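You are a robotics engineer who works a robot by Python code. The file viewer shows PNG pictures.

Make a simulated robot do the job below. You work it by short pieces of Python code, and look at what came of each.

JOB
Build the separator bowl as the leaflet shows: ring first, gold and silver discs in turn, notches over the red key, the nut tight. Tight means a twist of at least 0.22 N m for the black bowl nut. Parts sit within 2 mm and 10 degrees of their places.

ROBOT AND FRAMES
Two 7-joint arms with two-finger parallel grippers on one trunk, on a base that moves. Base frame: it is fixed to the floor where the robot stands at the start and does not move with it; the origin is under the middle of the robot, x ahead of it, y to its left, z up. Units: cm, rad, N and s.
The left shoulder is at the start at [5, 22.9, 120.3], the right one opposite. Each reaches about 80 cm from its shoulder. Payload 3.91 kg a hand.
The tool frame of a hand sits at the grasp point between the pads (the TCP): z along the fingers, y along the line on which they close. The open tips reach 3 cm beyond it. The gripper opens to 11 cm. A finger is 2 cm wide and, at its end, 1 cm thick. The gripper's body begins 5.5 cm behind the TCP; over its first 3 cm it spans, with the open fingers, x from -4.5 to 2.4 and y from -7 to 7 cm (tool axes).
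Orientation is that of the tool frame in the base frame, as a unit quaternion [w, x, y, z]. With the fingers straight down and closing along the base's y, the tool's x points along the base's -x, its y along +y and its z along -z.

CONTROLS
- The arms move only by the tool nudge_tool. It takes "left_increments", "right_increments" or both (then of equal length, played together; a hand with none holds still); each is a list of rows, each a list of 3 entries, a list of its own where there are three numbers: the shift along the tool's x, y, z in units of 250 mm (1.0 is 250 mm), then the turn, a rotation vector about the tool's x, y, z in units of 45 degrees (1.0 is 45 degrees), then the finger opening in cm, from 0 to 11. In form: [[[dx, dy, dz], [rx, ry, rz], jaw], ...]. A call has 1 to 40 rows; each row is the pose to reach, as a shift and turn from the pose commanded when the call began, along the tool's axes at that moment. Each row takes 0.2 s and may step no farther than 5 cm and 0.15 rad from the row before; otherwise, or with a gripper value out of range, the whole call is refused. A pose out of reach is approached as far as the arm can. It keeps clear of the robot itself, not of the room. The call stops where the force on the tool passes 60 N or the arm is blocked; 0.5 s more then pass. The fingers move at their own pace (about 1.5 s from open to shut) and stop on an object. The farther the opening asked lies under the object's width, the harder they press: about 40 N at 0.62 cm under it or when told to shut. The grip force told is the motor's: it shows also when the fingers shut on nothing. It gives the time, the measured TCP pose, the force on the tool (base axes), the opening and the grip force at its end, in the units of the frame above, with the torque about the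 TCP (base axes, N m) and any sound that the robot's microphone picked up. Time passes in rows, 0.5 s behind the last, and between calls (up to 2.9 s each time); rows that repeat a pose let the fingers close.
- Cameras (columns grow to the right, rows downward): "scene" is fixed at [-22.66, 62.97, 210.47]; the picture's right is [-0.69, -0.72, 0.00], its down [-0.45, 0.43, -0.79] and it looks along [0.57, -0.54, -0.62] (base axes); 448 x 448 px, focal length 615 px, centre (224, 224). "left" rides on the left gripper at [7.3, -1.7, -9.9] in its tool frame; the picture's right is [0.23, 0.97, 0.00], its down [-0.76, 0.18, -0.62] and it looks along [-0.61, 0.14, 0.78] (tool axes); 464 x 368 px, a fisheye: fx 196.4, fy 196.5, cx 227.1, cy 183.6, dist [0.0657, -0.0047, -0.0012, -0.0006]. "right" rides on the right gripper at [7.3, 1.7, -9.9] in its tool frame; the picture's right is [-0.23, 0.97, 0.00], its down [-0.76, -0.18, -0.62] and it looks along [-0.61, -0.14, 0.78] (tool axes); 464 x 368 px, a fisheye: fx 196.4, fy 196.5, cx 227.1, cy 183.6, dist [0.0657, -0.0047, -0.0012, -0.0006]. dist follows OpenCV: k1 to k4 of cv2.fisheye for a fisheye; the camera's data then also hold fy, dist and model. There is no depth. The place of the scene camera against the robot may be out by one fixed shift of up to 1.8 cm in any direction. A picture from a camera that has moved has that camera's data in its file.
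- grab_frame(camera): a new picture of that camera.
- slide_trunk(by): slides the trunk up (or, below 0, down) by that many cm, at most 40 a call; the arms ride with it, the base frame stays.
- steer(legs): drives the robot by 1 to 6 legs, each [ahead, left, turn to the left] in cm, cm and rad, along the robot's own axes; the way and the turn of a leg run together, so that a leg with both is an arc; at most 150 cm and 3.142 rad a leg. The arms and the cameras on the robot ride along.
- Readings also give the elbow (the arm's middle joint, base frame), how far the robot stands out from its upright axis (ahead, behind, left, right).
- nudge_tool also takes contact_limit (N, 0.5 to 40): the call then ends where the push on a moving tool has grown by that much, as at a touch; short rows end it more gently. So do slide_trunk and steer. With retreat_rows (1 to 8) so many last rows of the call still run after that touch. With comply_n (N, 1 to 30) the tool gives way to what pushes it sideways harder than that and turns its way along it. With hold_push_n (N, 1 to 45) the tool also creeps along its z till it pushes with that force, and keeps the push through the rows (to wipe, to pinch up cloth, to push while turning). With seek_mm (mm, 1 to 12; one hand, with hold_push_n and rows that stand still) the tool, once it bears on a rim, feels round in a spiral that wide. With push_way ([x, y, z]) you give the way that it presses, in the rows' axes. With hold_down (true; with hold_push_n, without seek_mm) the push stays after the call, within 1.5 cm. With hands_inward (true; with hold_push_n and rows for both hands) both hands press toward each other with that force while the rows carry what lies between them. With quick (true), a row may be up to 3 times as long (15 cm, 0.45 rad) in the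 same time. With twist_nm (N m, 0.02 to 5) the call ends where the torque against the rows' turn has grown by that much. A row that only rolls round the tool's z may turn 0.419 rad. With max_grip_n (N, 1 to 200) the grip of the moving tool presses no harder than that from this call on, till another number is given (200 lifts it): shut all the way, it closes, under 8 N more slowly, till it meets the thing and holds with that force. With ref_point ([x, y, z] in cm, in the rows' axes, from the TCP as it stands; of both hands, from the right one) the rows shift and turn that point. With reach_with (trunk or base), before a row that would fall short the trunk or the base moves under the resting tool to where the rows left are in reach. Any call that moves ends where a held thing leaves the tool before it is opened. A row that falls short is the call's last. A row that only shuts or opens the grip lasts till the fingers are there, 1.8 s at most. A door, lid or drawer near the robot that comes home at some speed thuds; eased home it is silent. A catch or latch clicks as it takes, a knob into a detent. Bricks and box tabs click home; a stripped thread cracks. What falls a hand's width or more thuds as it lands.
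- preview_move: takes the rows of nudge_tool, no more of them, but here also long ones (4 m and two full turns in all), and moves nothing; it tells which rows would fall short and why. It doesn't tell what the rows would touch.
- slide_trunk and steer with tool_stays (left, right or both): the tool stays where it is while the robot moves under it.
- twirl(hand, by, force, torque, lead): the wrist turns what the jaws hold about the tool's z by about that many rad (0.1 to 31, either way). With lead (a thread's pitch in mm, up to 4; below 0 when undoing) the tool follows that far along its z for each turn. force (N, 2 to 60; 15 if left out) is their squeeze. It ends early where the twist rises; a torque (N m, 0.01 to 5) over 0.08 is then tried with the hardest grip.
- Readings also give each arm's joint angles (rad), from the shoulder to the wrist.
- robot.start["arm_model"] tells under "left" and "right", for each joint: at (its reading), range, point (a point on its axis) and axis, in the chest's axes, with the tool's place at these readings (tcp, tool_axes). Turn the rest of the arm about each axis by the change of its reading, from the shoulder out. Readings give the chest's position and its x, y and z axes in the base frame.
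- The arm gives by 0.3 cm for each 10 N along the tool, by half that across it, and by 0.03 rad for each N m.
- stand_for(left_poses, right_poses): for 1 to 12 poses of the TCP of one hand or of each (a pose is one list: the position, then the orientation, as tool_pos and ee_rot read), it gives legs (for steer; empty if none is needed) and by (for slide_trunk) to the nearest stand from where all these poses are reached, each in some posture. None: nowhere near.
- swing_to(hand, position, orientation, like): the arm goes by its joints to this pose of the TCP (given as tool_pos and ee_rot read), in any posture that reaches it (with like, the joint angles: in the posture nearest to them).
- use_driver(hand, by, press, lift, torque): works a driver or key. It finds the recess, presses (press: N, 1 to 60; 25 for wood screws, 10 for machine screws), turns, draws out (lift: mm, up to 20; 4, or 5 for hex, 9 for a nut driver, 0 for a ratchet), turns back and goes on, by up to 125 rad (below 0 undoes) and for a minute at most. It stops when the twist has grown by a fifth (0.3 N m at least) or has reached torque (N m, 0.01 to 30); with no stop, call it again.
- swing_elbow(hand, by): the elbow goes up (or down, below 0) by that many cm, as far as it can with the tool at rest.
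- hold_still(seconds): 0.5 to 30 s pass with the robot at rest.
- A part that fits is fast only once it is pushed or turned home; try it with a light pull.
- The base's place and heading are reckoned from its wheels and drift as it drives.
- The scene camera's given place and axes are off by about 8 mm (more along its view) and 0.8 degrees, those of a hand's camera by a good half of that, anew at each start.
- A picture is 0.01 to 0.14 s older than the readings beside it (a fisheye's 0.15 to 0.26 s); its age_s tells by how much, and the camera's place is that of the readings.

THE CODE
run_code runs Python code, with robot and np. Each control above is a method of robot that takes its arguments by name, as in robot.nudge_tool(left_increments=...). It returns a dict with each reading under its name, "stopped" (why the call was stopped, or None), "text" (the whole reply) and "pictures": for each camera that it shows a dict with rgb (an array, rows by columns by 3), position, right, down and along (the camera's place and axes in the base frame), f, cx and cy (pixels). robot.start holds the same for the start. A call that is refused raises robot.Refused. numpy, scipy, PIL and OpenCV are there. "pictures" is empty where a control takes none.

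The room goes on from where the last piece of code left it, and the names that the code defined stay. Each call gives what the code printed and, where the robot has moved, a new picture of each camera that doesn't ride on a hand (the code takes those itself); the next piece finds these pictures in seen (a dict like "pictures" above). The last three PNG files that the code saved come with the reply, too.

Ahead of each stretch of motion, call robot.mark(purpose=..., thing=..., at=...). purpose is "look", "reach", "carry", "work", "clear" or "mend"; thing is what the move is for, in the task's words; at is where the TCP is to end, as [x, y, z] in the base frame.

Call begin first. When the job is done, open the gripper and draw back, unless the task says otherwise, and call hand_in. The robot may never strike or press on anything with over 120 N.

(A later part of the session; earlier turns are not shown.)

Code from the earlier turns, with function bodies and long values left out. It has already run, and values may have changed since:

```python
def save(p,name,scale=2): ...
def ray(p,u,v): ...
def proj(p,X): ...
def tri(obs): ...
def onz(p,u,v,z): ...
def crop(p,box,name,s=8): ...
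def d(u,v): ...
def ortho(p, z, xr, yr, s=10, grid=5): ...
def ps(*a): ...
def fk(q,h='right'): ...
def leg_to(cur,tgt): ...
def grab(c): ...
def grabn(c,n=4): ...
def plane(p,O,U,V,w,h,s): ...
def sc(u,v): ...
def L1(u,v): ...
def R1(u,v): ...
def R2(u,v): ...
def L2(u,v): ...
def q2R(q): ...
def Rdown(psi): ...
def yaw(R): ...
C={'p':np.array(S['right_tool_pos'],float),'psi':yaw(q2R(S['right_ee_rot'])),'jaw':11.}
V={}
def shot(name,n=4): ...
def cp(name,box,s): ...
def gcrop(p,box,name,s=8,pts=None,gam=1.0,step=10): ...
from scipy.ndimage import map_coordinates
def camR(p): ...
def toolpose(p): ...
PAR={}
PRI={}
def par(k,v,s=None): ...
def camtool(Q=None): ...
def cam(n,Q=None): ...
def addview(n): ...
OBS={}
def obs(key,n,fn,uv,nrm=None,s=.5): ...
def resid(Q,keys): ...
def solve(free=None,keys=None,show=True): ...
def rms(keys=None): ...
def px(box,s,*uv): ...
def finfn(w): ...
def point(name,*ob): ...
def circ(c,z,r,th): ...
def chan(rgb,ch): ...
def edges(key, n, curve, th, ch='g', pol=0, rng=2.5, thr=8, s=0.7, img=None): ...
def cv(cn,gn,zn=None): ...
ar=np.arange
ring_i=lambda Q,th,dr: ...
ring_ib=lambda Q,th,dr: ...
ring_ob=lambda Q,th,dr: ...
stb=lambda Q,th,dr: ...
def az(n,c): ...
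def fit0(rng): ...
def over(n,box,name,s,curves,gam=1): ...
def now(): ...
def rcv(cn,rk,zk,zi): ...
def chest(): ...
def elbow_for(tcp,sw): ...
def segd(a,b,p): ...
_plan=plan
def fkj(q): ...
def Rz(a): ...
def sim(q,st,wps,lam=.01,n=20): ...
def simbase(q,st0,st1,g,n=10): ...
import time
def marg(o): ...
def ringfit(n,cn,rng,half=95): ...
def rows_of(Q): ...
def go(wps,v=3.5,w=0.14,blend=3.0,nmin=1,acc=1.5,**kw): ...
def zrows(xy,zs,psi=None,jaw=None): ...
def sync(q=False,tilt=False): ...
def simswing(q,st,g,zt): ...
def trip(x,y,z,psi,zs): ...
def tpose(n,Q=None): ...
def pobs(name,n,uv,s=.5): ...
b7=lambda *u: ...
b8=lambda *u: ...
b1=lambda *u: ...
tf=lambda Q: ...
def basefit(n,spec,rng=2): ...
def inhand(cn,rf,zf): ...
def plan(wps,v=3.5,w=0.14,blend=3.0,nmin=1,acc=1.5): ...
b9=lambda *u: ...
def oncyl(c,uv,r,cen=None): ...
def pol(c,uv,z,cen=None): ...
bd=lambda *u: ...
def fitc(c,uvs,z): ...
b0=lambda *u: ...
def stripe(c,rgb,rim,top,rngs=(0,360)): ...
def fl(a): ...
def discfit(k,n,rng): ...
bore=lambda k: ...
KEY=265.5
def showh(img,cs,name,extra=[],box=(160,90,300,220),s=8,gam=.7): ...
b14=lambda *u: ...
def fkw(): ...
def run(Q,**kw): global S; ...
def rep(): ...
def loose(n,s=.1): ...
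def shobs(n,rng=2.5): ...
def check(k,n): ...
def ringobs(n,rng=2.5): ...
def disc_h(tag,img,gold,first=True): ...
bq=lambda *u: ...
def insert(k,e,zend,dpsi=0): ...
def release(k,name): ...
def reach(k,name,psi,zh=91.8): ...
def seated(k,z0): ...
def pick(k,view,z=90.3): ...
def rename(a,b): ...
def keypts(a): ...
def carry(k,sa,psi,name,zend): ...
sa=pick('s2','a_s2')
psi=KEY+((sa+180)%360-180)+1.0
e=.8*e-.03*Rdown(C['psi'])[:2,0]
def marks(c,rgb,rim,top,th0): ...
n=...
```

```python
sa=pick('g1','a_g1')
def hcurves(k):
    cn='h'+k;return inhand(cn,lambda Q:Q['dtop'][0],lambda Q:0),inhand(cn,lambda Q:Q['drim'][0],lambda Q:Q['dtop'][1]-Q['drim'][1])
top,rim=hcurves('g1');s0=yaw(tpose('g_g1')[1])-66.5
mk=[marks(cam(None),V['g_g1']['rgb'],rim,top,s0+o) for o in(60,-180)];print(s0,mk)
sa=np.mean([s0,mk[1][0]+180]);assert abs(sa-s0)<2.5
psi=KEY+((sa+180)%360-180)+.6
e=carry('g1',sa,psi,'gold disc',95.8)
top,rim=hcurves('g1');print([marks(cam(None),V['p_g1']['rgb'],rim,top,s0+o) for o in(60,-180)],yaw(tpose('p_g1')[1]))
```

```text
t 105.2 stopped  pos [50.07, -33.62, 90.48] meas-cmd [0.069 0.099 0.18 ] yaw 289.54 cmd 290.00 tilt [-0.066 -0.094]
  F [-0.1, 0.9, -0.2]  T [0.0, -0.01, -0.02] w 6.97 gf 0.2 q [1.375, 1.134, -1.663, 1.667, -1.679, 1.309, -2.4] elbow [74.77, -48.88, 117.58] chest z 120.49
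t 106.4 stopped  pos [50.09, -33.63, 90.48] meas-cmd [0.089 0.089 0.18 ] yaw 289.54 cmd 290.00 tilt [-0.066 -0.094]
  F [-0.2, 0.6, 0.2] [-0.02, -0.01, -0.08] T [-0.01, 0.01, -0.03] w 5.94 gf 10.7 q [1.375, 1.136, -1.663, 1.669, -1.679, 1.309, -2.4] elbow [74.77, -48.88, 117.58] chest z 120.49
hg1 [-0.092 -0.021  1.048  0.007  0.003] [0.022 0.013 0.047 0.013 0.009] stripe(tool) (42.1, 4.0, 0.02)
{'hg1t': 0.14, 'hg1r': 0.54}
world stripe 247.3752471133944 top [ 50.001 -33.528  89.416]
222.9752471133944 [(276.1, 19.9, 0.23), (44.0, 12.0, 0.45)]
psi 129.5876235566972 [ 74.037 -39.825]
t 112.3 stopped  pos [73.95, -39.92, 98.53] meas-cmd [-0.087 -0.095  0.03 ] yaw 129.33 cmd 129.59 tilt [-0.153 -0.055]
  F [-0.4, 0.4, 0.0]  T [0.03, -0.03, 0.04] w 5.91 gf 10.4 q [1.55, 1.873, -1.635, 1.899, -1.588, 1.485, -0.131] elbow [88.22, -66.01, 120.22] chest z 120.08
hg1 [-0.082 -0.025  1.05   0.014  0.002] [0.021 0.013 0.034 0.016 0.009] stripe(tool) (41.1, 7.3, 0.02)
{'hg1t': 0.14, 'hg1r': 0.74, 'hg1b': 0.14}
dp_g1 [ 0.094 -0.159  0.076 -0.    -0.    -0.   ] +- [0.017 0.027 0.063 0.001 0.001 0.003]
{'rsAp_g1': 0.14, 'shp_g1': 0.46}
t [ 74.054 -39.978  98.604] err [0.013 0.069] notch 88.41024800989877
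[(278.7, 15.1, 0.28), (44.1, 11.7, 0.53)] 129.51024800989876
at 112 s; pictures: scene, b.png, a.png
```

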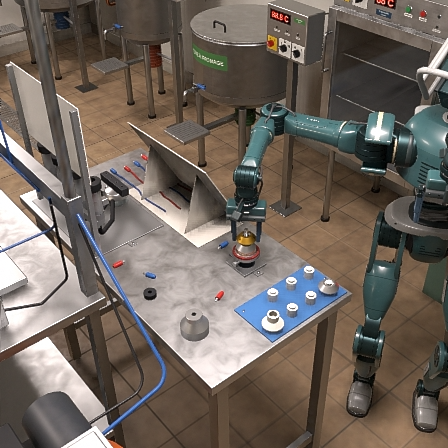

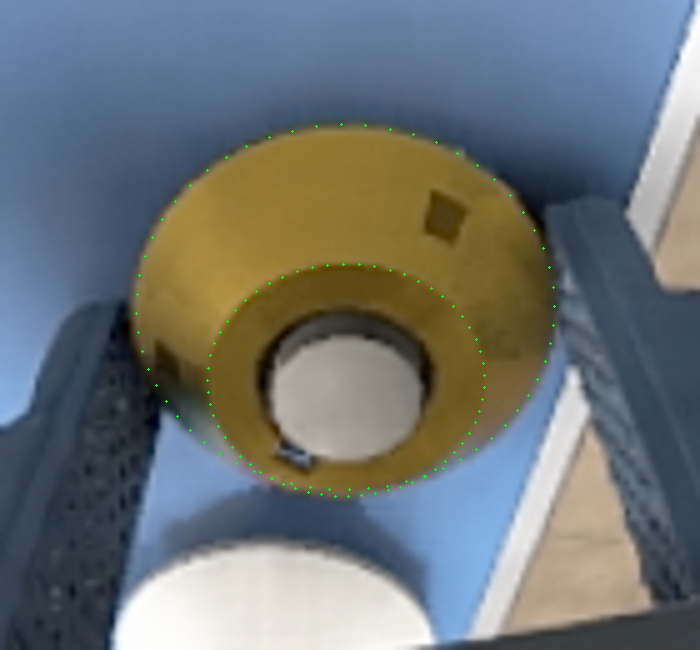

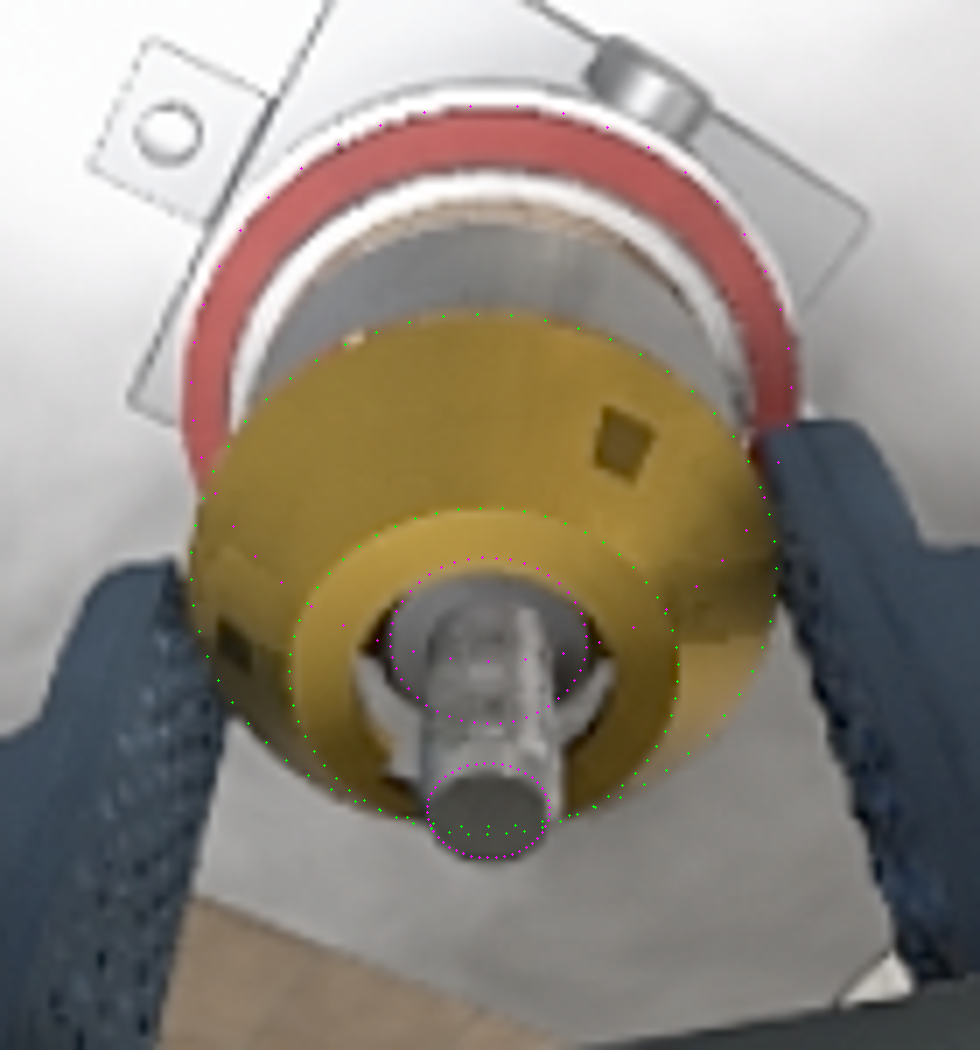

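```python
n='p_g1';pobs('screw2',n,bq((168,135)));pobs('pc1',n,bq((126,401)));obs('top'+n,n,tf,bq((488,816)))
fr=['ct','cr','sp','tp','sh','rs','rsA','screw','screw2','pc1','pc2','pc3','fA','fR','cb','ctp','fl','fin','tab','tab2','plug','easel','stt']+['d'+q for q in ['v0','v1','v2','v7','v8','v9','v10','v14','v15','v16','v18','p_s1','r_s1','p_g3','j_g3','r_g3','p_s2','r_s2','p_g1']]
t0=time.time();solve(fr,show=['ct','cr','sp','tp','sh','rs','rsA','dp_g1']);print(time.time()-t0)
e=check('g1',n)
assert np.linalg.norm(e)<.2
insert('g1',.8*e-.02*Rdown(C['psi'])[:2,0],95.6)
```

```text
ct [-0.347 -0.131  0.344] +- [0.015 0.014 0.011]
cr [ 0.005 -0.006  0.007] +- [0.001 0.001 0.001]
sp [ 74.088 -39.988] +- [0.014 0.013]
tp [ 0.5   99.462] +- [0.05  0.034]
sh [ 0.944 96.874] +- [0.006 0.029]
rs [ 74.164 -40.016] +- [0.02  0.018]
rsA [ 4.049 90.914] +- [0.017 0.07 ]
dp_g1 [ 0.076 -0.118  0.048  0.    -0.001 -0.   ] +- [0.021 0.036 0.054 0.001 0.001 0.003]
7.710019111633301
hg1 [-0.092 -0.028  1.06   0.014  0.003] [0.021 0.013 0.034 0.016 0.009] stripe(tool) (41.3, 7.0, 0.02)
{'hg1t': 0.15, 'hg1r': 0.76, 'hg1b': 0.14}
dp_g1 [ 0.076 -0.117  0.048  0.    -0.001 -0.   ] +- [0.015 0.025 0.046 0.001 0.001 0.003]
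{'rsAp_g1': 0.18, 'shp_g1': 0.53, 'screw2p_g1': 0.16, 'pc1p_g1': 0.29, 'topp_g1': 0.06}
t [ 74.035 -39.936  98.577] err [0.022 0.039] notch 88.18393951755495
t 114.0 stopped stopped in row 6 (right hand): the force on the tool changed by as much as was asked; the  pos [74.15, -39.72, 98.0] meas-cmd [0.082 0.09  0.063] yaw 129.33 cmd 129.59 tilt [-0.098 -0.207]
  F [0.9, -1.2, 1.1]  T [-0.04, -0.01, 0.04] w 5.91 gf 10.0 q [1.538, 1.868, -1.648, 1.894, -1.592, 1.464, -0.131] elbow [88.07, -65.99, 119.95] chest z 120.08
[ 73.966 -39.749  97.874]
at 114 s; pictures: scene, a.png
```

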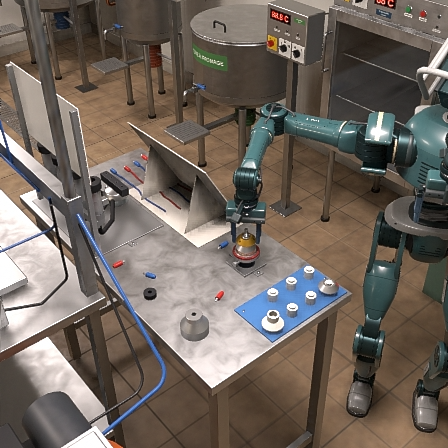

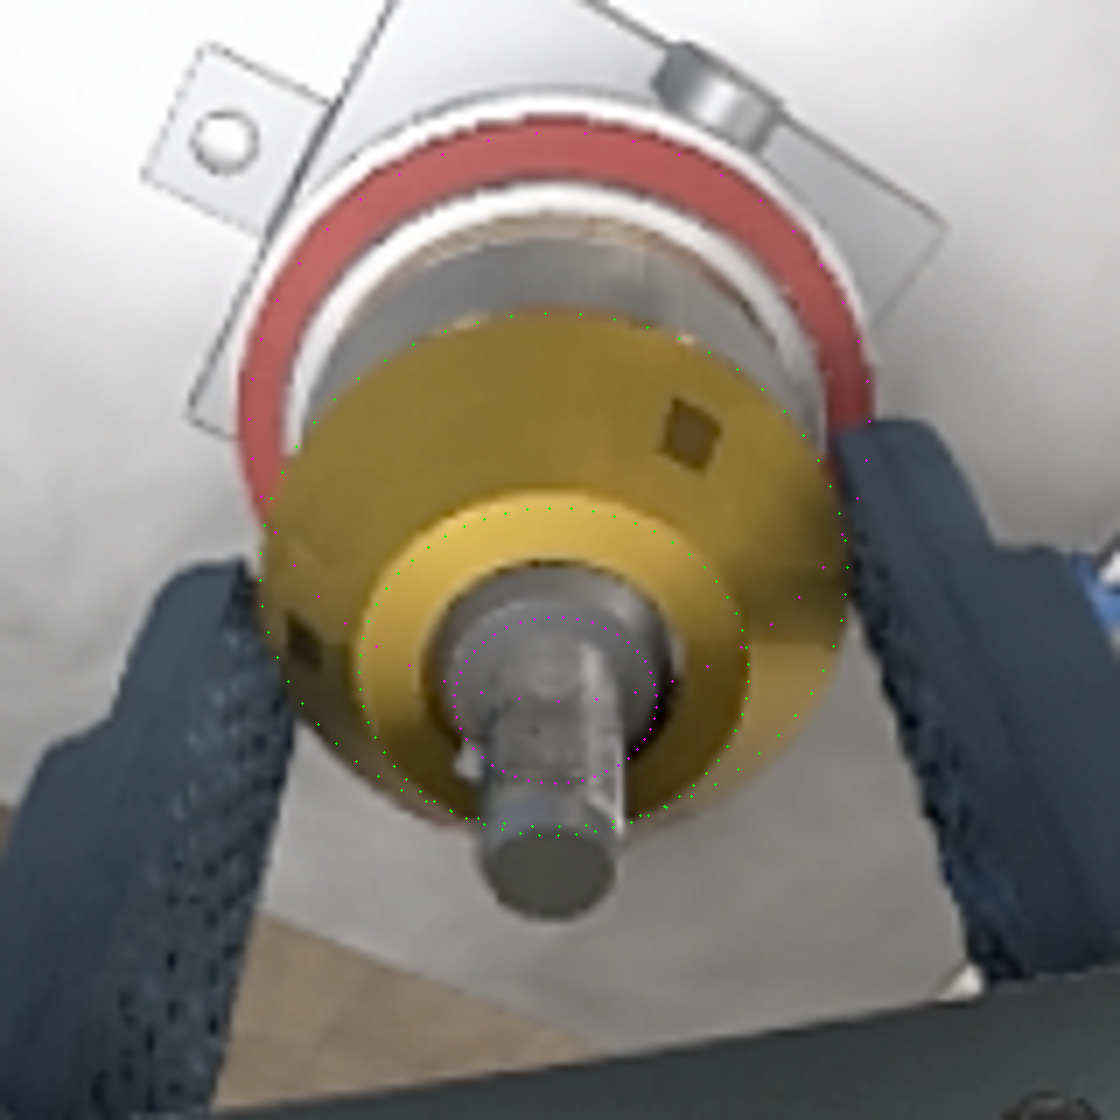

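```python
rename('i_g1','j_g1');h_old=PAR['hg1'].copy()
n='j_g1';pobs('screw2',n,b9((224,143)));pobs('pc1',n,b9((185,416)));obs('top'+n,n,tf,b9((549,872)))
PRI['hg1']=(h_old.copy(),np.array([.2,.03,.1,.15,.01]))
solve(['d'+n],[q for q in OBS if OBS[q][0]==n])
for _ in range(2): e=check('g1',n)
t,R=tpose(n);e0=PAR['sp']-(t+R@h_old[:3])[:2];print('err if level',e0,R.T@np.r_[e0,0],'now',R.T@np.r_[e,0],C['p'])
```

```text
dj_g1 [ 0.119 -0.138  0.032 -0.    -0.     0.   ] +- [0.026 0.044 0.055 0.001 0.001 0.003]
hg1 [-0.006 -0.032  1.053  0.085  0.004] [0.028 0.012 0.051 0.018 0.009] stripe(tool) (44.4, 7.1, 0.02)
{'hg1t': 0.13, 'hg1r': 0.87, 'hg1b': 0.1}
dj_g1 [ 0.134 -0.169 -0.015  0.     0.    -0.   ] +- [0.015 0.024 0.042 0.001 0.001 0.003]
{'screw2j_g1': 0.04, 'pc1j_g1': 0.13, 'topj_g1': 0.15, 'rsAj_g1': 0.17, 'shj_g1': 0.52}
t [ 74.1   -39.918  97.859] err [ 0.013 -0.044] notch 85.0480131061361
hg1 [-0.006 -0.031  1.053  0.085  0.004] [0.028 0.012 0.051 0.018 0.009] stripe(tool) (44.4, 7.1, 0.02)
{'hg1t': 0.13, 'hg1r': 0.87, 'hg1b': 0.1}
dj_g1 [ 0.134 -0.169 -0.016  0.     0.    -0.   ] +- [0.015 0.024 0.042 0.001 0.001 0.003]
{'screw2j_g1': 0.04, 'pc1j_g1': 0.13, 'topj_g1': 0.15, 'rsAj_g1': 0.17, 'shj_g1': 0.52}
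t [ 74.1   -39.917  97.858] err [ 0.013 -0.045] notch 85.04828424402052
err if level [-0.044  0.02 ] [ 0.044 -0.021  0.   ] now [-0.043 -0.018 -0.   ] [ 74.068 -39.81   97.937]
at 114 s; pictures: a.png
```

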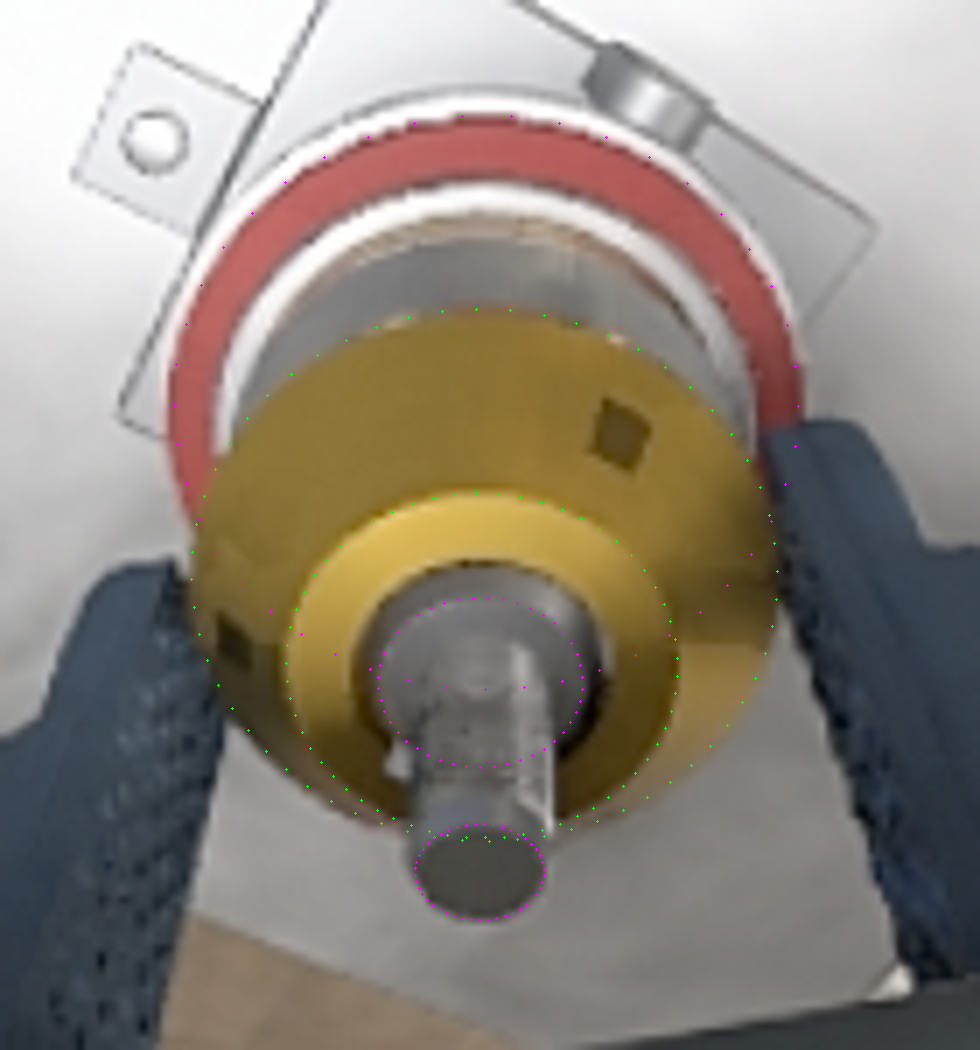

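```python
C['p'][2]=97.9
insert('g1',np.array([.02,-.07]),95.6)
```

```text
t 116.4 stopped stopped in row 9 (right hand): the force on the tool changed by as much as was asked; the  pos [74.15, -39.84, 95.92] meas-cmd [0.062 0.04  0.031] yaw 129.33 cmd 129.59 tilt [-0.153 -0.055]
  F [0.7, 0.9, 1.4]  T [0.0, -0.01, 0.02] w 5.91 gf 10.3 q [1.508, 1.862, -1.688, 1.888, -1.606, 1.393, -0.129] elbow [87.93, -66.03, 120.39] chest z 120.07
[ 74.023 -39.861  95.858]
at 116 s; pictures: scene, a.png
```

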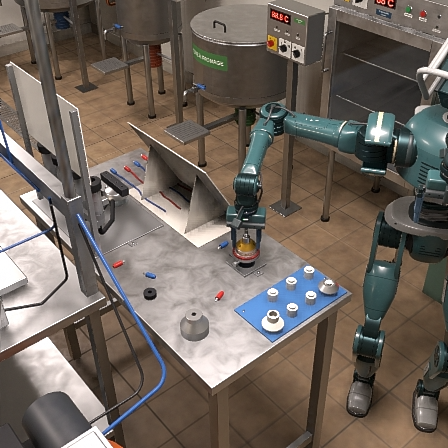

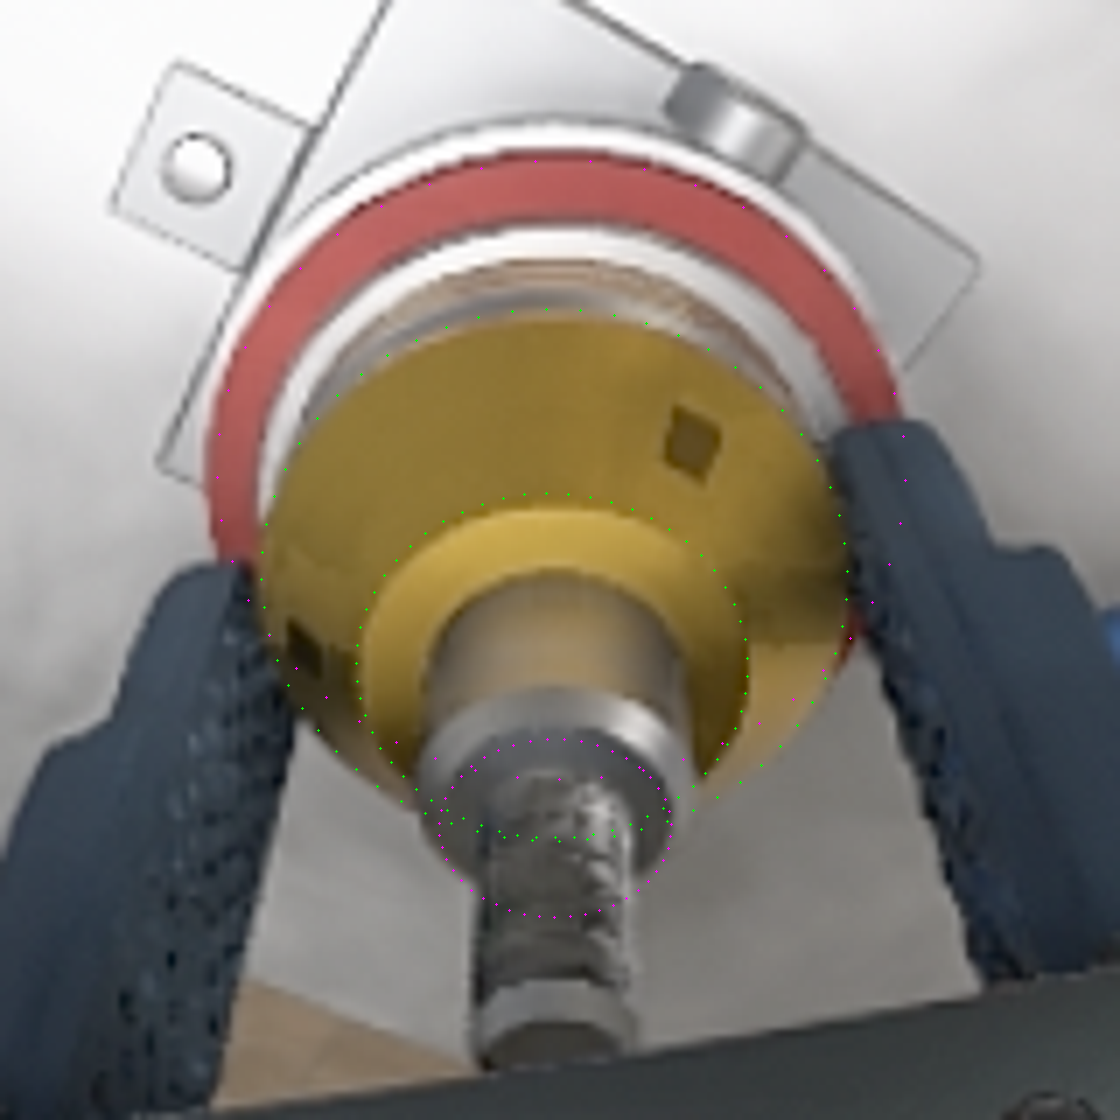

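```python
release('g1','gold disc');seated('g1',94.7)
for k,z in [('s1',93.7),('g3',94.),('s2',94.35),('g1',94.7)]: seated(k,z)
assert PAR['zg1'][1]<94.85
reach('s3','silver disc',195)
```

```text
t 117.0 stopped  pos [74.15, -39.85, 95.91] meas-cmd [ 0.062  0.03  -0.029] yaw 129.33 cmd 129.59 tilt [-0.153 -0.055]
  F [-0.1, 0.5, 0.2]  T [0.01, 0.0, -0.02] w 7.03 gf 0.1 q [1.506, 1.862, -1.688, 1.888, -1.606, 1.393, -0.127] elbow [87.93, -66.03, 120.39] chest z 120.08
seated g1 top z 94.5029701339385 0.06517212056147742 off [-0.002  0.002] stripe (231.9, 14.0, 0.01) tool [ 74.113 -39.968  95.864] [ 74.088 -39.88   95.939]
seated s1 top z 93.72496570517842 0.07023803144615055 off [0.006 0.046] stripe (264.5, 14.1, 0.53) tool [ 74.039 -39.93   94.965] [ 74.047 -39.815  95.048]
seated g3 top z 94.01796046271375 0.08103879404585106 off [-0.031  0.049] stripe (263.7, 13.4, 0.29) tool [ 74.008 -39.969  95.169] [ 74.138 -39.92   95.3  ]
seated s2 top z 94.36698103767766 0.06786982466330342 off [-0.002  0.056] stripe (265.1, 14.0, 0.49) tool [ 74.028 -39.955  95.633] [ 74.075 -39.859  95.677]
seated g1 top z 94.52246350858879 0.06561773705803217 off [0.011 0.008] stripe (231.9, 14.0, 0.01) tool [ 74.129 -39.962  95.882] [ 74.088 -39.88   95.939]
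t 120.3 stopped  pos [48.7, -47.76, 91.86] meas-cmd [-0.275  0.377  0.06 ] yaw 194.36 cmd 195.00 tilt [-0.412 -0.398]
  F [-0.4, -0.5, -0.5]  T [-0.03, 0.01, 0.0] w 7.03 gf 0.1 q [1.36, 1.267, -1.682, 2.224, -1.81, 1.358, -0.305] elbow [78.05, -51.27, 117.67] chest z 120.1
s3 was [ 48.975 -48.137] now [ 49.015 -48.189] tool [ 48.814 -47.851  91.803] (226.4, 13.4, 0.52)
{'s3_r': 0.39, 's3_t': 0.28}
at 120 s; pictures: scene, b.png, a.png
```

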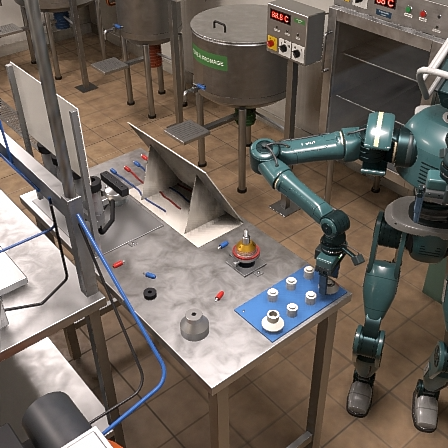

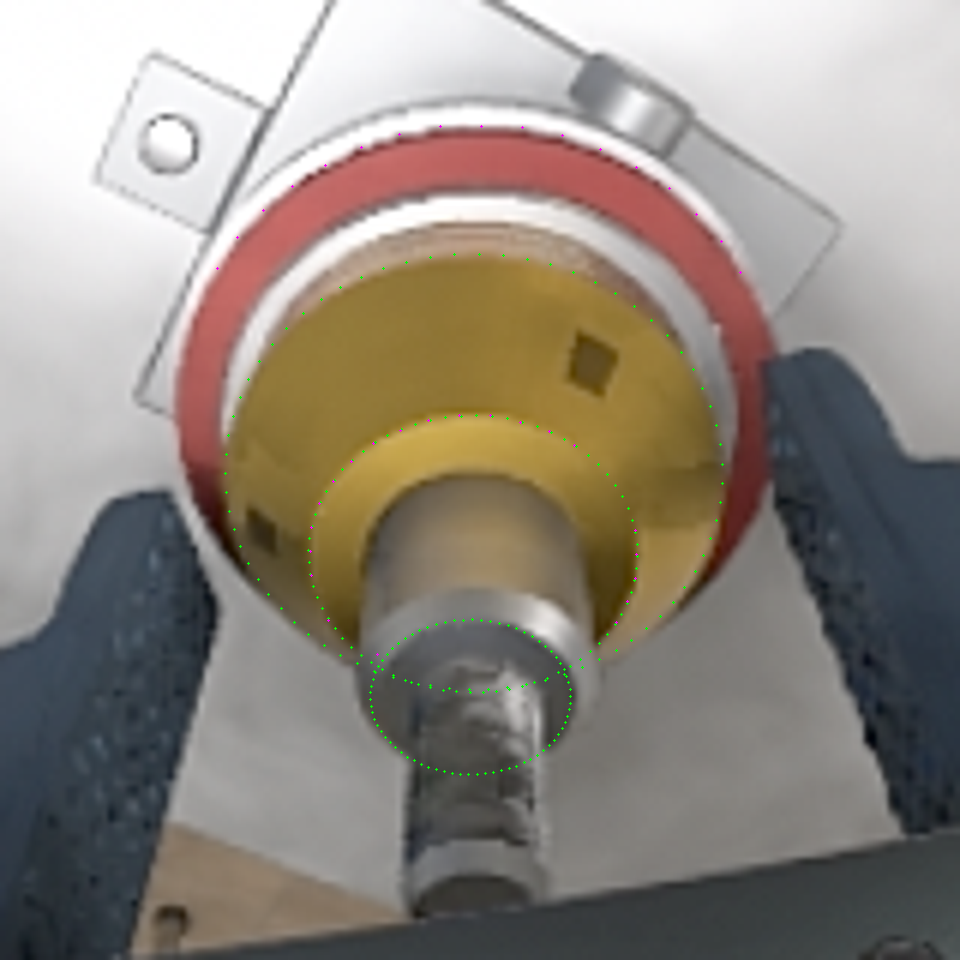

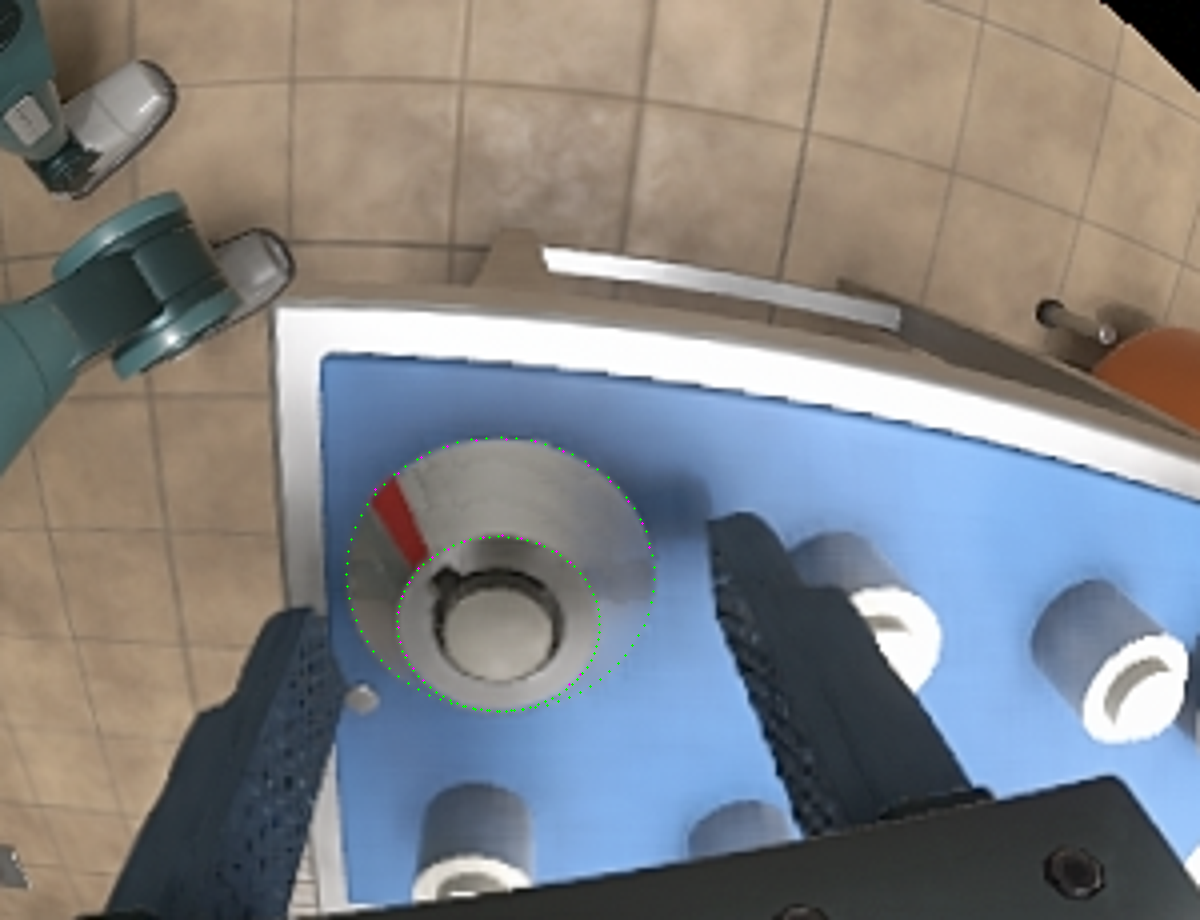

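```python
sa=pick('s3','a_s3',z=90.35)
psi=KEY+((sa+180)%360-180)+1.0
assert abs(psi-234.5)<5
e=carry('s3',sa,psi,'silver disc',96.1)
```

```text
t 121.3 stopped  pos [48.83, -48.17, 90.48] meas-cmd [-0.305  0.238  0.13 ] yaw 194.36 cmd 195.00 tilt [-0.426 -0.285]
  F [0.2, 0.2, 0.4]  T [0.0, 0.0, 0.03] w 7.03 gf 0.1 q [1.326, 1.265, -1.698, 2.224, -1.85, 1.328, -0.293] elbow [77.97, -51.45, 116.91] chest z 120.1
t 122.5 stopped  pos [48.82, -48.17, 90.48] meas-cmd [-0.315  0.238  0.13 ] yaw 194.70 cmd 195.00 tilt [-0.326 -0.158]
  F [-1.1, 1.1, -1.1] [-0.05, -0.18, 0.02] T [0.03, -0.01, -0.04] w 5.86 gf 10.6 q [1.326, 1.264, -1.698, 2.224, -1.85, 1.328, -0.298] elbow [77.97, -51.45, 116.91] chest z 120.1
hs3 [-0.063 -0.034  1.131  0.02  -0.   ] [0.02  0.012 0.041 0.014 0.008] stripe(tool) (327.5, 13.7, 0.53)
{'hs3t': 0.21, 'hs3r': 0.25}
world stripe 227.21045630716506 top [ 48.927 -48.132  89.38 ]
psi 234.0 [ 74.016 -39.941]
t 126.5 stopped  pos [73.92, -39.93, 98.73] meas-cmd [-0.096  0.011  0.23 ] yaw 233.64 cmd 234.00 tilt [-0.205 -0.103]
  F [-0.5, 0.5, -0.2]  T [0.0, -0.04, 0.01] w 5.86 gf 10.4 q [1.529, 1.873, -1.618, 1.904, -1.583, 1.484, -1.944] elbow [88.13, -66.05, 120.34] chest z 119.98
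hs3 [-0.038 -0.031  1.116 -0.002 -0.002] [0.018 0.011 0.034 0.015 0.009] stripe(tool) (327.8, 13.9, 0.5)
{'hs3t': 0.15, 'hs3r': 0.19, 'hs3b': 0.16}
dp_s3 [-0.017 -0.031  0.056 -0.     0.    -0.   ] +- [0.023 0.021 0.062 0.001 0.001 0.003]
{'rsAp_s3': 0.23, 'shp_s3': 0.45}
t [ 73.911 -40.039  98.59 ] err [0.134 0.042] notch 265.84786955918923
at 127 s; pictures: scene, b.png, a.png
```

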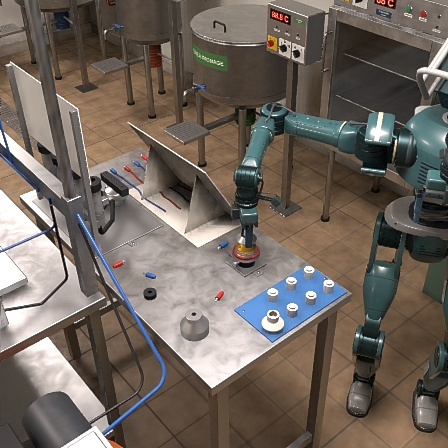

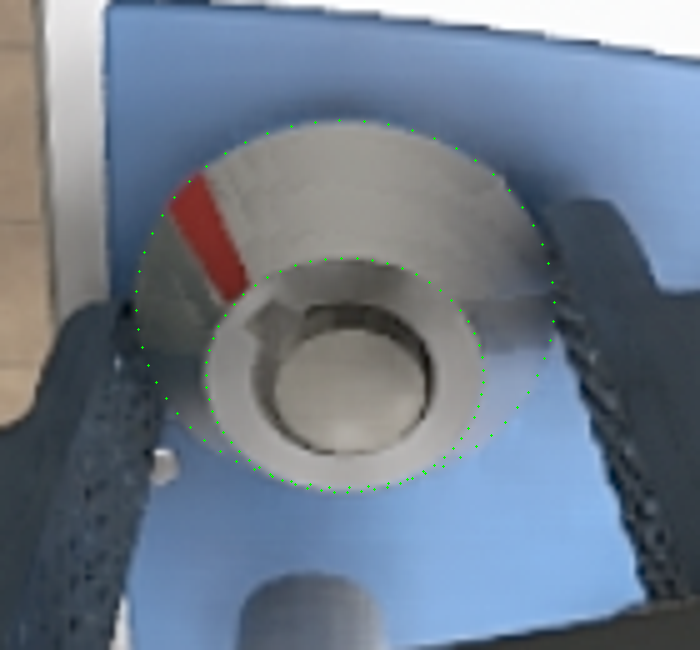

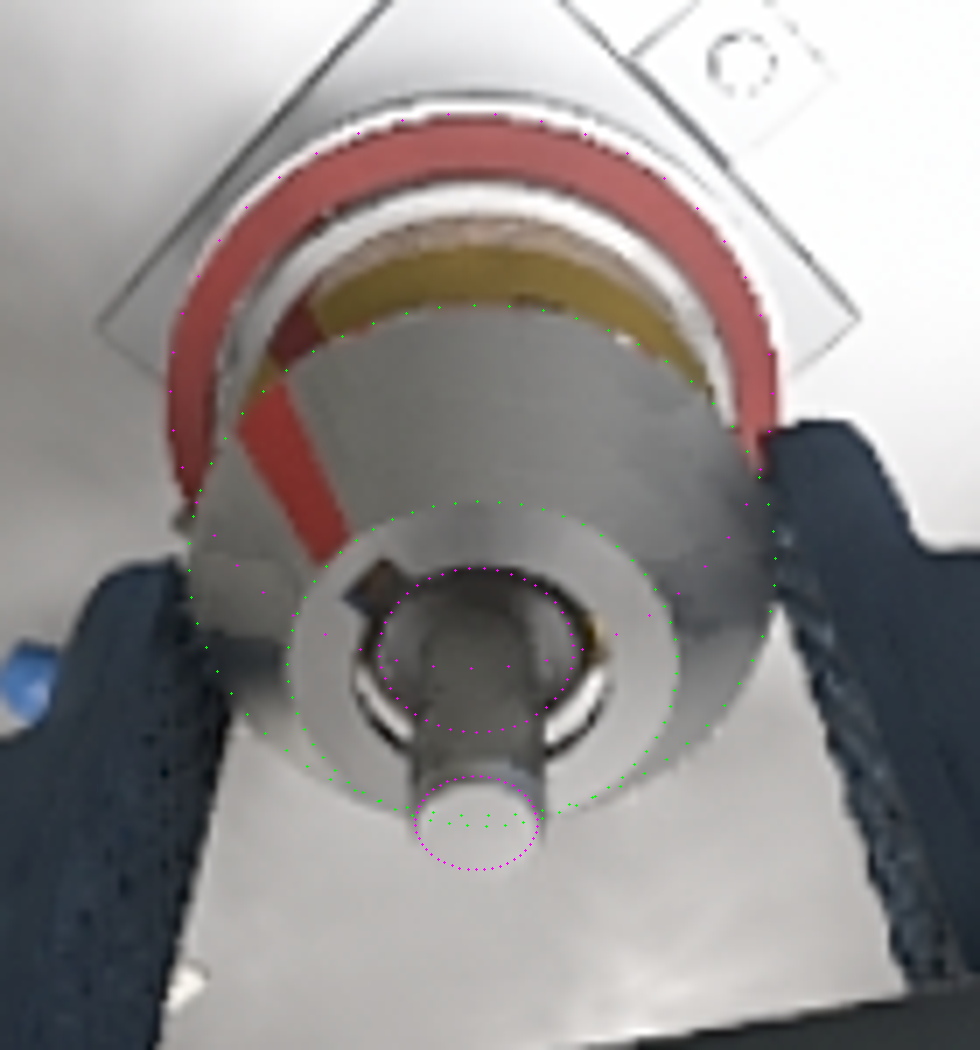

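```python
n='p_s3';pobs('screw2',n,bq((742,64)));pobs('pc3',n,bq((860,317)));pobs('pc2',n,bq((95,326)));obs('top'+n,n,tf,bq((477,828)))
e=check('s3',n)
insert('s3',.8*e-.03*Rdown(C['psi'])[:2,0],95.8)
```

```text
hs3 [-0.038 -0.031  1.116 -0.002 -0.002] [0.018 0.011 0.034 0.015 0.009] stripe(tool) (327.8, 13.9, 0.5)
{'hs3t': 0.15, 'hs3r': 0.19, 'hs3b': 0.16}
dp_s3 [-0.018 -0.035  0.023 -0.     0.     0.001] +- [0.02  0.018 0.043 0.001 0.001 0.003]
{'rsAp_s3': 0.18, 'shp_s3': 0.54, 'screw2p_s3': 0.23, 'pc3p_s3': 0.14, 'pc2p_s3': 0.13, 'topp_s3': 0.15}
t [ 73.91  -40.044  98.557] err [0.135 0.047] notch 265.8901682433556
t 129.3 stopped stopped in row 11 (right hand): the force on the tool changed by as much as was asked; the pos [74.06, -39.88, 96.19] meas-cmd [-0.081 -0.001  0.016] yaw 233.64 cmd 234.00 tilt [-0.205 -0.103]
  F [0.9, -0.3, 0.5]  T [0.04, 0.04, 0.0] w 5.86 gf 10.2 q [1.492, 1.864, -1.667, 1.888, -1.599, 1.398, -1.95] elbow [88.09, -66.07, 120.51] chest z 119.97
[ 74.167 -39.942  96.158]
at 129 s; pictures: scene, a.png
```

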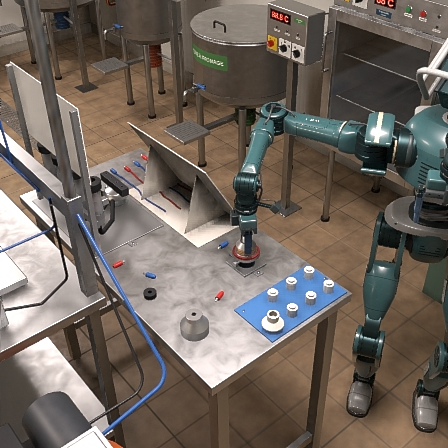

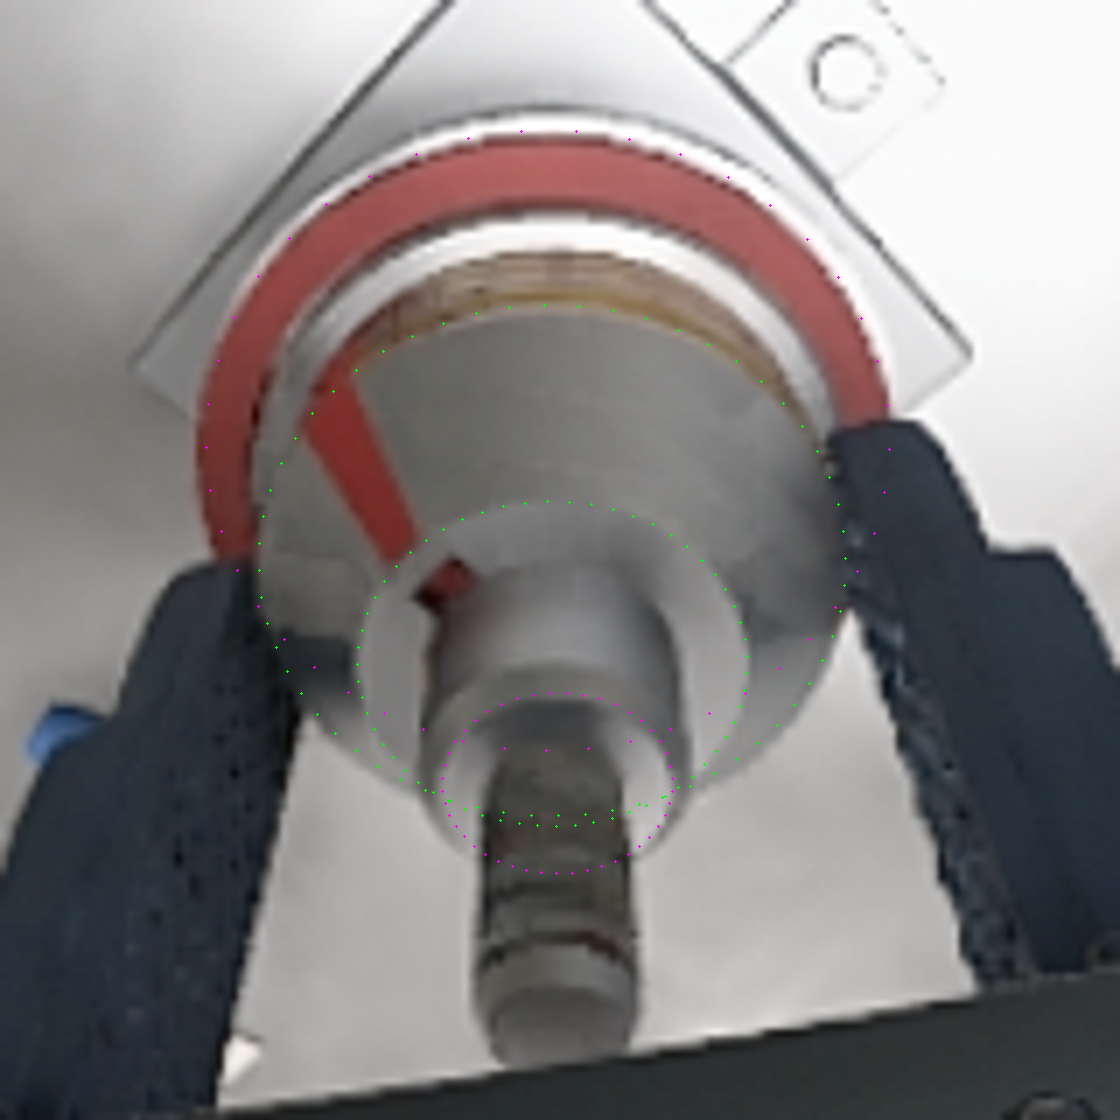

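```python
release('s3','silver disc');seated('s3',94.85)
c=cam('v19');b19=lambda *u:px((100,0),4,*u);c7=cam('v7');b7c=lambda *u:px((335,0),14,*u)
X,er=tri([(c,*b19((1114,601))[0]),(c7,*b7c((648,340))[0]),(cam('v1'),*bd((766,1019))[0]),(cam('v0'),*b0((446,1024))[0])]);print(X,er)
par('w',X[:2],.5);par('wt',[1.55,X[2]],[.3,1]);par('wi',[1.2,X[2]],[.3,1]);par('wr',[3.1,87.7],[.3,1]);par('wn',[1.55,89.3],[.3,1])
wi=lambda Q,th,dr:circ(Q['w'],Q['wt'][1],Q['wi'][0]+dr,th)
wn=lambda Q,th,dr:circ(Q['w'],Q['wn'][1],Q['wt'][0]+dr,th)
for rng in (3,2):
    for n in ['v19','v7','v1','v8']:
        a=az(n,PAR['w'])
        edges('wt'+n,n,cv('w','wt'),a+ar(-100,101,15),'g',-1,rng,20);edges('wi'+n,n,wi,ar(0,360,20),'g',1,rng,20)
        edges('wr'+n,n,cv('w','wr'),a+ar(-110,111,12),'g',-1,rng,20);edges('wn'+n,n,wn,a+ar(-45,46,15),'g',1,rng,20)
    ks=[k for k in OBS if k[0]=='w'];solve(['w','wt','wi','wr','wn'],ks,show=rng==2)
rms(ks)
over('v19',(310,85,410,180),'a.png',10,[cv('w','wt'),wi,cv('w','wr'),wn],gam=1.5);
```

```text
t 130.0 stopped  pos [74.04, -39.96, 96.34] meas-cmd [-0.101 -0.081  0.116] yaw 233.64 cmd 234.00 tilt [-0.205 -0.103]
  F [0.7, -0.2, 0.0]  T [0.02, 0.02, 0.0] w 6.98 gf 0.1 q [1.491, 1.864, -1.663, 1.894, -1.599, 1.401, -1.946] elbow [88.12, -66.04, 120.28] chest z 119.98
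seated s3 top z 95.00331970843762 0.06313776470019847 off [0.008 0.003] stripe (265.6, 13.8, 0.49) tool [ 74.034 -40.035  96.248] [ 74.141 -39.879  96.224]
[ 50.366 -26.235  90.985] [0.15483004773863182, 0.059162848756790835, 0.030930714484370212, 0.1811193881960987]
w [ 50.387 -26.313] +- [0.012 0.02 ]
wt [ 1.618 91.07 ] +- [0.014 0.025]
wi [ 1.166 90.985] +- [0.013 1.   ]
wr [ 3.024 87.753] +- [0.013 0.037]
wn [ 1.55  89.265] +- [0.3   0.038]
{'wtv19': 0.6, 'wiv19': 0.63, 'wrv19': 0.31, 'wnv19': 0.42, 'wtv7': 0.29, 'wiv7': 0.24, 'wrv7': 0.15, 'wnv7': 0.42, 'wtv1': 0.34, 'wiv1': 0.63, 'wrv1': 0.41, 'wnv1': 0.56, 'wtv8': 0.4, 'wiv8': 0.61, 'wrv8': 0.22, 'wnv8': 0.26}
at 130 s; pictures: scene, b.png, a.png
```

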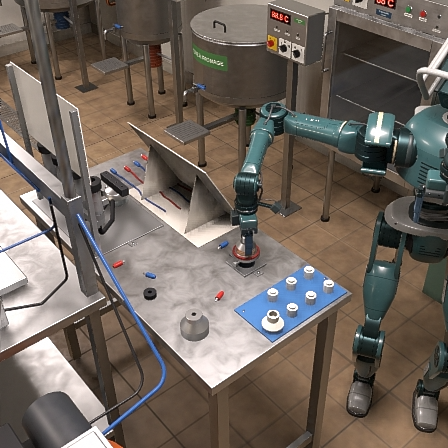

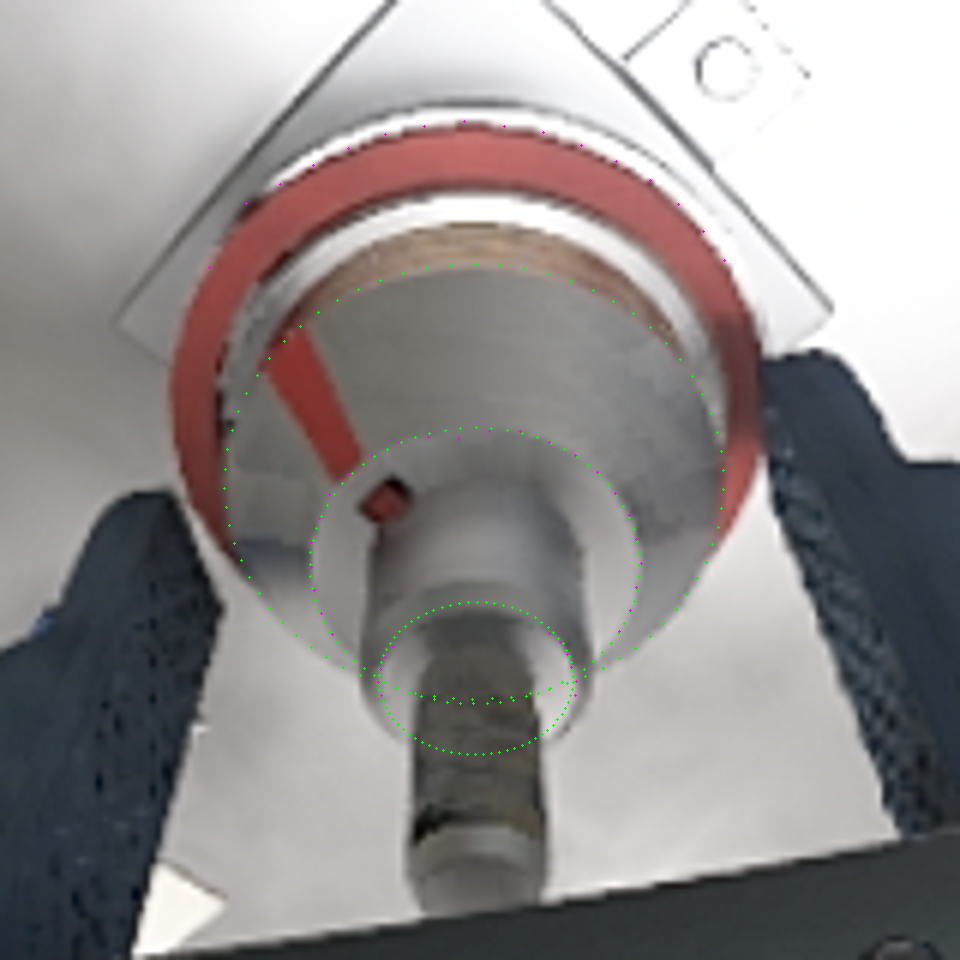

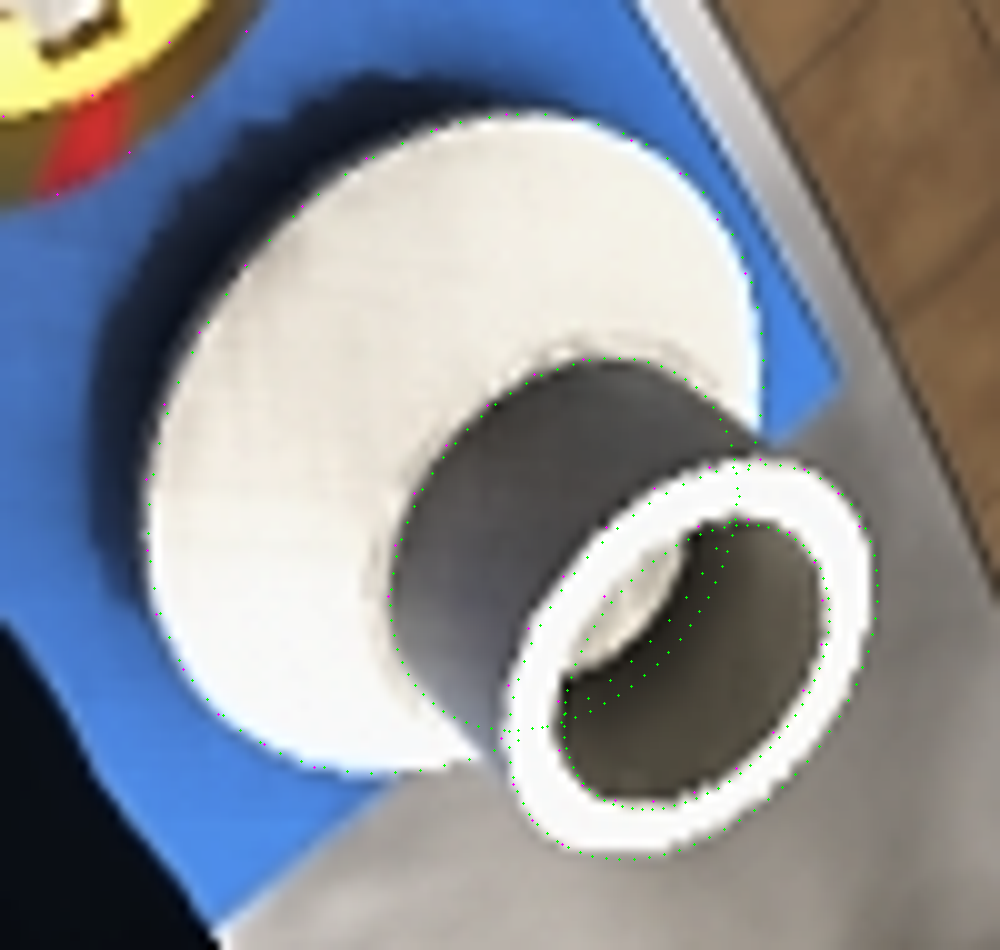

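```python
robot.mark(purpose='reach',thing='top disc',at=fl([*PAR['w'],92.6]))
p0=C['p'][:2];W_=PAR['w']+[.1,-.1];u=(W_-p0)/np.linalg.norm(W_-p0)
go([((*p0,104.2),None,None),((*(p0+8*u),103),None,5),((*W_,96.5),None,4.6),((*W_,94.2),None,4.6)],blend=2,acc=2.5)
n='a_w';p=shot(n);addview(n);loose(n);par('w2',PAR['w'],.5)
wi2=lambda Q,th,dr:circ(Q['w2'],Q['wt'][1],Q['wi'][0]+dr,th)
for rng in (4,2):
    a=az(n,PAR['w2'])
    edges('w2t',n,cv('w2','wt'),a+ar(-100,101,15),'g',0,rng,10);edges('w2r',n,cv('w2','wr'),a+ar(-100,101,12),'g',-1,rng,15)
    solve(['w2'],['w2t','w2r'],show=rng==2)
rms(['w2t','w2r']);print(tpose(n)[0])
over(n,(120,40,380,240),'a.png',5,[cv('w2','wt'),wi2,cv('w2','wr')]);
```

```text
t 133.3 stopped  pos [50.52, -26.34, 94.23] meas-cmd [0.033 0.073 0.03 ] yaw 233.59 cmd 234.00 tilt [-0.409 -0.207]
  F [-0.1, 0.1, 0.2]  T [-0.01, 0.01, -0.05] w 4.56 gf 0.1 q [1.403, 1.031, -1.539, 1.351, -1.623, 1.44, -1.655] elbow [71.94, -47.3, 117.42] chest z 120.22
w2 [ 50.497 -26.336] +- [0.015 0.015]
{'w2t': 0.22, 'w2r': 0.12}
[ 50.499 -26.382  94.191]
at 133 s; pictures: scene, a.png
```

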